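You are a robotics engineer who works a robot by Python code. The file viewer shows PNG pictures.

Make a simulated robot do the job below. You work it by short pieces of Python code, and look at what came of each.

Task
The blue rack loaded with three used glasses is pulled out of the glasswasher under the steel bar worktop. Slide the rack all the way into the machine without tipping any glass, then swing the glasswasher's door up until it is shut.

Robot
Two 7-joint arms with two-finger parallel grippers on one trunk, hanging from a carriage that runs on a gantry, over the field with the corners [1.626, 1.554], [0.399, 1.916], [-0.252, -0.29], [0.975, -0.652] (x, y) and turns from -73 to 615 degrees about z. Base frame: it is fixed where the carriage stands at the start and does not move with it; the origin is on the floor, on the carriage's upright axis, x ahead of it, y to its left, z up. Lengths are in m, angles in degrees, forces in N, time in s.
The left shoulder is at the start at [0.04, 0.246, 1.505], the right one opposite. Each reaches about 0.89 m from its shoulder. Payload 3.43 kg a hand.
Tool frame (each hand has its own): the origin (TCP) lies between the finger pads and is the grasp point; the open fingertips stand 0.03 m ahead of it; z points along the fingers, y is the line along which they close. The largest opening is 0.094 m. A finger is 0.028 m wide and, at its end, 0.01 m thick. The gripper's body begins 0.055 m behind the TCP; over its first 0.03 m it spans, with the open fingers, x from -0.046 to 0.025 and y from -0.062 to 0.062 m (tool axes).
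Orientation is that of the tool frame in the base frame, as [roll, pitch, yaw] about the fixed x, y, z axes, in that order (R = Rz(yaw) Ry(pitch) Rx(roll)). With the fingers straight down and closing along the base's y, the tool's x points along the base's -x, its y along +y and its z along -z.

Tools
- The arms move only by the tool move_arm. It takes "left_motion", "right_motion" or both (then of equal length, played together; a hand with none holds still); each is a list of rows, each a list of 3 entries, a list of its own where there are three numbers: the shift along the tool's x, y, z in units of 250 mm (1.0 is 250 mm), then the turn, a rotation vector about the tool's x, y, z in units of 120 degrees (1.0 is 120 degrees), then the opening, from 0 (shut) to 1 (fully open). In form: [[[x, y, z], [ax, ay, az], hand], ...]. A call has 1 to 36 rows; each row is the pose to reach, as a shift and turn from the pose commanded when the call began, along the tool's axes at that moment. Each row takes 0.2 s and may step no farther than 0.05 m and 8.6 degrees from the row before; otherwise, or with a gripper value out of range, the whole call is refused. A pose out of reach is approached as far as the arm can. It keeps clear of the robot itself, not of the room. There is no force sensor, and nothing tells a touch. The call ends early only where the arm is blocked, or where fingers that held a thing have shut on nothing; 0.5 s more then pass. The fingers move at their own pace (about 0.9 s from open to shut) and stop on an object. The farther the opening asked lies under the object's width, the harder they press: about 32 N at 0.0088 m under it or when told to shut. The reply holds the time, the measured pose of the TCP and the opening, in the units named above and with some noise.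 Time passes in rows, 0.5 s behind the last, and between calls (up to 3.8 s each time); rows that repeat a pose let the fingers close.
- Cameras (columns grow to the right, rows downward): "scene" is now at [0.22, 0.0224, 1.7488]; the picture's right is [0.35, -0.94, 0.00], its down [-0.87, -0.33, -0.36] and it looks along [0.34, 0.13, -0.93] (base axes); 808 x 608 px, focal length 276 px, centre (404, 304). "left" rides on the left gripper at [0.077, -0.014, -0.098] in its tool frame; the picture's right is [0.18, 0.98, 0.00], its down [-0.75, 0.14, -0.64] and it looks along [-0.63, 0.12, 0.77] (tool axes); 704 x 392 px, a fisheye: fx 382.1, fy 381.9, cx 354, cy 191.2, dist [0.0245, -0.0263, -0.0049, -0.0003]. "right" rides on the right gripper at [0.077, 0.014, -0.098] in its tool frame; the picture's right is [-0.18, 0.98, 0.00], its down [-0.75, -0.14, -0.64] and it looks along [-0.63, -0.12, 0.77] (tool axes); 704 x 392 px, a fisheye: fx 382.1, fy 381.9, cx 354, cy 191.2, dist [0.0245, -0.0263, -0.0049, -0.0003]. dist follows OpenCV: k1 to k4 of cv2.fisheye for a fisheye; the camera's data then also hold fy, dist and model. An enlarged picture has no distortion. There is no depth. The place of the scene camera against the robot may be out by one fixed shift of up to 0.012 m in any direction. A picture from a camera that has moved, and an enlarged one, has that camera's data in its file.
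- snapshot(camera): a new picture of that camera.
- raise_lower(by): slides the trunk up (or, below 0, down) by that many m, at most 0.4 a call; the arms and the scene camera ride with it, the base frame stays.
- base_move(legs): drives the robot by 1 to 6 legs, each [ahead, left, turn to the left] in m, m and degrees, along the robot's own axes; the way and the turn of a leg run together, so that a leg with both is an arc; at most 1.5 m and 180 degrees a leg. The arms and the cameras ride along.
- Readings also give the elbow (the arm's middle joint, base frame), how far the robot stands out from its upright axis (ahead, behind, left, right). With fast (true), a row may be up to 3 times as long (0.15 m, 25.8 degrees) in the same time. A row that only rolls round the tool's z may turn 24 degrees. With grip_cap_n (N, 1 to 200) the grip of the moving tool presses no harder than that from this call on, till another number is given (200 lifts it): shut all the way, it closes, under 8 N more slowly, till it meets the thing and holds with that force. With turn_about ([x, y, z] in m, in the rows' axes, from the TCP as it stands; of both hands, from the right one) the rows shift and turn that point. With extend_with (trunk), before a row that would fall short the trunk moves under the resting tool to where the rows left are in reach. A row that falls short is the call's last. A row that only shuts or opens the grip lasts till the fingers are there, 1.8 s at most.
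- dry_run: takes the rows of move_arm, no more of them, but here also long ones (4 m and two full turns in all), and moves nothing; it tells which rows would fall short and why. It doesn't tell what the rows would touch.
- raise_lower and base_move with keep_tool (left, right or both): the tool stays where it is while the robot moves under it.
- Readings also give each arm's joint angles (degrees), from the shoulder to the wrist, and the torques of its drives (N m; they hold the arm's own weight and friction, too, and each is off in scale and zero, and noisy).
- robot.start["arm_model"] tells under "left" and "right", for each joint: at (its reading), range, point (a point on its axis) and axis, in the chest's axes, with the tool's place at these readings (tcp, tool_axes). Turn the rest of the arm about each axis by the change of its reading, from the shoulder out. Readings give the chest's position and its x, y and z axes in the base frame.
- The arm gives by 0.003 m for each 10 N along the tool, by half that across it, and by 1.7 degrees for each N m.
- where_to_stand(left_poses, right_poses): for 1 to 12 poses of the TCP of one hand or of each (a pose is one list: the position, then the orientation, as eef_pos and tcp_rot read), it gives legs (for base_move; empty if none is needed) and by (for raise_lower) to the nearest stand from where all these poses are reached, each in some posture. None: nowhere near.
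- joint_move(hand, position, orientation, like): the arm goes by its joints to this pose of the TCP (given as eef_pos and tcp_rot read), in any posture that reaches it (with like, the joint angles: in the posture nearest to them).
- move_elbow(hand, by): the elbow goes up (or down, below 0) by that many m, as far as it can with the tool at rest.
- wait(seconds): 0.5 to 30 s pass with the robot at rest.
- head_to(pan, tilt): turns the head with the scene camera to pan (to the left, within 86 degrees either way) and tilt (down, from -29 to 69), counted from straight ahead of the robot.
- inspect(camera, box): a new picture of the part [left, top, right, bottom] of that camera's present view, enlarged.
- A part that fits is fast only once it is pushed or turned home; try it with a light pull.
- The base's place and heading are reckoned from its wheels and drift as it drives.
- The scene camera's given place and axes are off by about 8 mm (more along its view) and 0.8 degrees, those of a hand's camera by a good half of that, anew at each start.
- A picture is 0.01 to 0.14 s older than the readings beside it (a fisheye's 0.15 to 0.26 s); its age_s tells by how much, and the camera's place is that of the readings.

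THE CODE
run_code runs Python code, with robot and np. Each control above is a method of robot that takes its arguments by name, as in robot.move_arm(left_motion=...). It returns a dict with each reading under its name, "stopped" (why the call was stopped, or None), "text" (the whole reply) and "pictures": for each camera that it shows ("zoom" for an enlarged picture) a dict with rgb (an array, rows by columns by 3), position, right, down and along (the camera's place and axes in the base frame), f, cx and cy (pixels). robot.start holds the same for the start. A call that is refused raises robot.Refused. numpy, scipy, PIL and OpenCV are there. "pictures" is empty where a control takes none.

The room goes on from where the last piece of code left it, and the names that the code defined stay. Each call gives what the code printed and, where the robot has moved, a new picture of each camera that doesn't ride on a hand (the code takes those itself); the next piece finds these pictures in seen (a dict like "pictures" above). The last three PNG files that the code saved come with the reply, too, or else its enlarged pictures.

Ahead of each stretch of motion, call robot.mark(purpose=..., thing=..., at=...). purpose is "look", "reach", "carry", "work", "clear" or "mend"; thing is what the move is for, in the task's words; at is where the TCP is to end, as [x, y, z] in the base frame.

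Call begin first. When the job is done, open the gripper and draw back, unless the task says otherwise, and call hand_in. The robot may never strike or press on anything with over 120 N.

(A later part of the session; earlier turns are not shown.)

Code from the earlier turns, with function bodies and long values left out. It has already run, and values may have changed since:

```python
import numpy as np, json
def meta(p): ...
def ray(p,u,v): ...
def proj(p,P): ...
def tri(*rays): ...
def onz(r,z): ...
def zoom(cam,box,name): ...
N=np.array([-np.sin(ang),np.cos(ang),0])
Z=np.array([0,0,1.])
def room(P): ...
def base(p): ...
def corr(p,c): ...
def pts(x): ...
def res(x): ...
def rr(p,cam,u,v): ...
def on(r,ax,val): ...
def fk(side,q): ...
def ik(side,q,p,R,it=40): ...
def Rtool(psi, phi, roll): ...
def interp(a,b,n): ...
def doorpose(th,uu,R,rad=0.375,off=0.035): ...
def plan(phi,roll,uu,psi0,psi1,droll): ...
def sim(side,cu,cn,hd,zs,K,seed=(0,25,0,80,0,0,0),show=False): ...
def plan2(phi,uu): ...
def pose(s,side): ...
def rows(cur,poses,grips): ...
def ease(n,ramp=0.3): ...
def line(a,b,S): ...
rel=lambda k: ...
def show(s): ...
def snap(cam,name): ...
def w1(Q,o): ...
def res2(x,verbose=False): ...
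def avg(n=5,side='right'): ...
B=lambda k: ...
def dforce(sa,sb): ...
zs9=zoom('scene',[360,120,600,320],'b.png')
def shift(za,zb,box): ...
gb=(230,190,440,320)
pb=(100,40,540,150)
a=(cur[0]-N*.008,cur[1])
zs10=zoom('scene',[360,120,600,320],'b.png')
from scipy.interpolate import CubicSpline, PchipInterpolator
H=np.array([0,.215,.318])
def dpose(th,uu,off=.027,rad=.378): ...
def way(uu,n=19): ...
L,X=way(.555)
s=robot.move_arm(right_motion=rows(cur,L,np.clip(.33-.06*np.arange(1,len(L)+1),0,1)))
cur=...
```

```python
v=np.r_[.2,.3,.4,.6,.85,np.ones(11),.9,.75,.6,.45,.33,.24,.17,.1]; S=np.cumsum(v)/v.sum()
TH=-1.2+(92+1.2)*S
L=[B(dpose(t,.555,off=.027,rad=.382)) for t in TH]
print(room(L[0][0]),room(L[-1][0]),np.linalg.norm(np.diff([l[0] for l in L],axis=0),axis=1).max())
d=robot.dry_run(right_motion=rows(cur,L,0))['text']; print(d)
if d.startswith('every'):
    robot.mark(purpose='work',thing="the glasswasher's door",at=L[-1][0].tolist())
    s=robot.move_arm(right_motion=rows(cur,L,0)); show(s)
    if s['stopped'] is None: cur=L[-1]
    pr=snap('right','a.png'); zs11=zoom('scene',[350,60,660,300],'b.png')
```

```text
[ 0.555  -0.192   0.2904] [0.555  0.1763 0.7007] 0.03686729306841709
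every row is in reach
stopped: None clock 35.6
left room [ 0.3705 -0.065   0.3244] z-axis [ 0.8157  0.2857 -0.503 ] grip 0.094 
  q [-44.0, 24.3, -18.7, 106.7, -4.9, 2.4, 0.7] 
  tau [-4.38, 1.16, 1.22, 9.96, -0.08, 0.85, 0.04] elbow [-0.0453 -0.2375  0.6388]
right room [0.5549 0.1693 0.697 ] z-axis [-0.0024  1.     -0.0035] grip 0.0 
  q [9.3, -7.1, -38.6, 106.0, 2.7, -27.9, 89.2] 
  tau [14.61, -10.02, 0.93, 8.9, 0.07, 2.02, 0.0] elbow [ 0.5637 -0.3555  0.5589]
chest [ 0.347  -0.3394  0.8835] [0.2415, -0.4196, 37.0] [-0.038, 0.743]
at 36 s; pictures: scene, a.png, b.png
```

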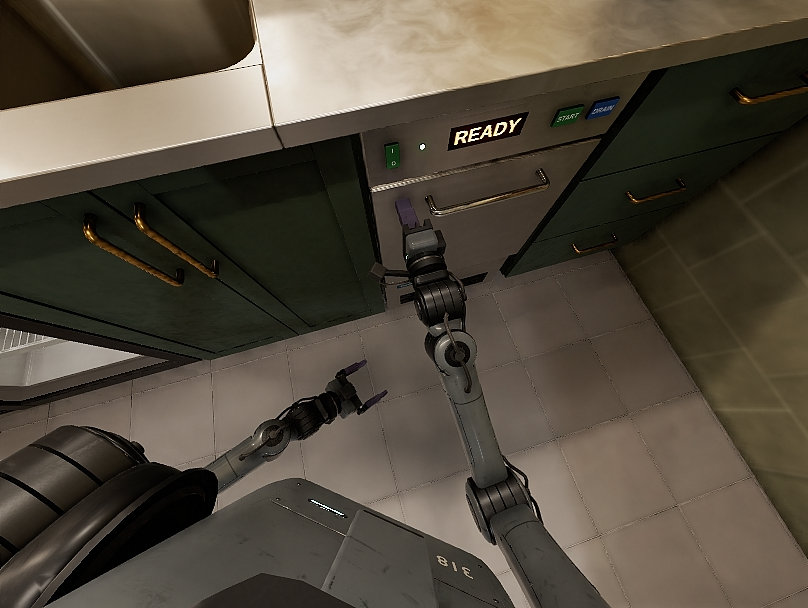

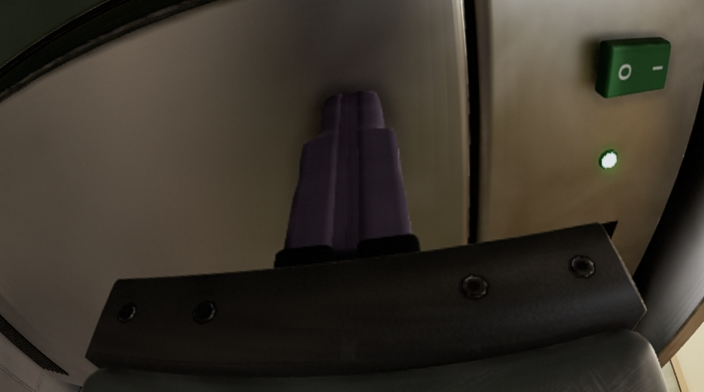

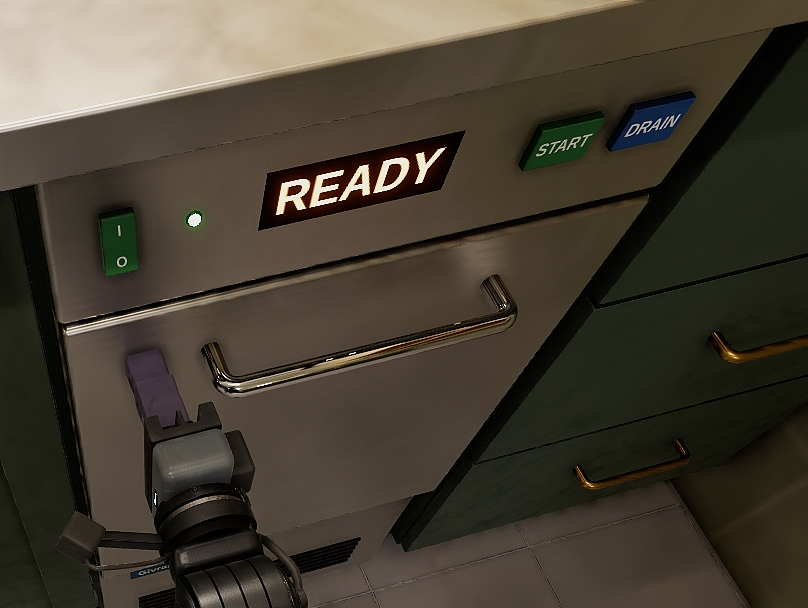

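```python
S=ease(8,.45); L=[(cur[0]-N*.16*x-Z*.03*x*x,cur[1]) for x in S]; g=[0,0,.2,.45,.7,.9,1,1]
d=robot.dry_run(right_motion=rows(cur,L,g))['text']; print(d)
if d.startswith('every'):
    robot.mark(purpose='clear',thing="the glasswasher's door",at=L[-1][0].tolist())
    s=robot.move_arm(right_motion=rows(cur,L,g)); cur=L[-1]; show(s)
    zs12=zoom('scene',[350,60,660,300],'b.png'); pl=snap('left','a.png')
    print('door',shift(zs11,zs12,(260,260,530,400)),'panel',shift(zs11,zs12,(240,130,480,240)))
```

```text
every row is in reach
stopped: None clock 37.6
left room [ 0.3697 -0.0632  0.3245] z-axis [ 0.8172  0.2865 -0.5   ] grip 0.094 
  q [-44.0, 24.3, -18.7, 106.6, -4.9, 2.4, 0.7] 
  tau [-4.53, 0.7, 0.86, 10.18, -0.02, 0.89, 0.0] elbow [-0.0451 -0.2378  0.6359]
right room [0.5555 0.0174 0.6725] z-axis [-0.0007  1.     -0.0017] grip 0.0941 
  q [-12.4, 10.1, -39.3, 130.5, 3.9, -24.6, 88.3] 
  tau [4.25, -2.56, 0.8, 8.23, 0.03, 0.99, -0.01] elbow [ 0.5734 -0.5149  0.55  ]
chest [ 0.349  -0.3362  0.8846] [0.2416, -0.4195, 37.0] [-0.038, 0.743]
door [1.9101 4.0049] panel [0.225  5.9503]
at 38 s; pictures: scene, b.png, a.png
```

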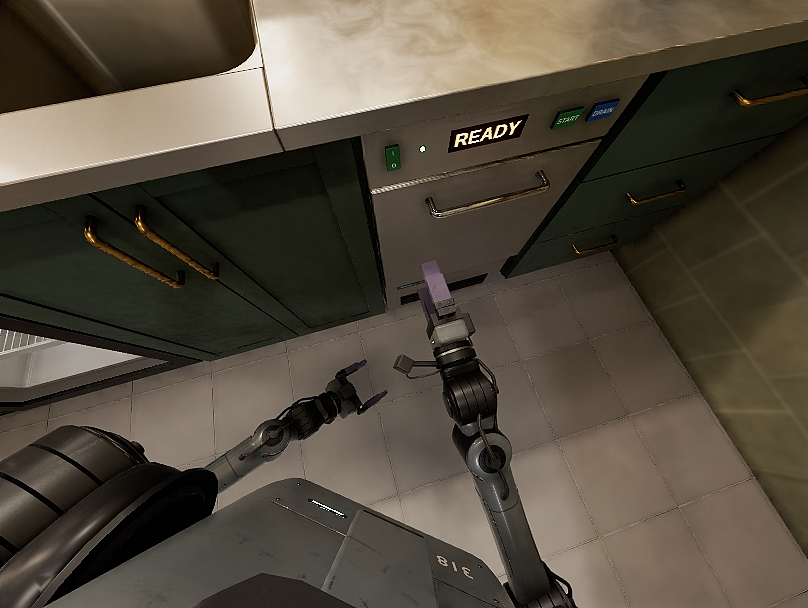

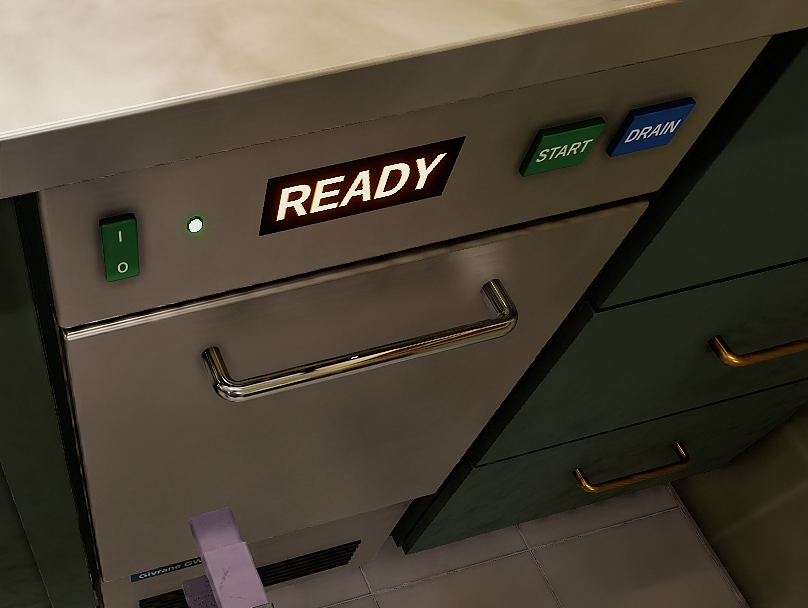

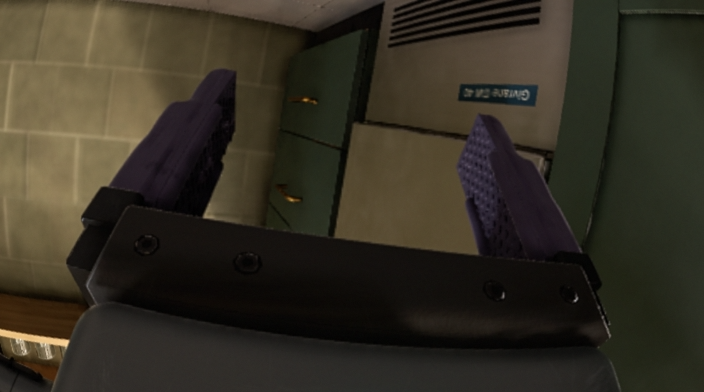

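Request:
hand_in()

```text
Handed in.
```

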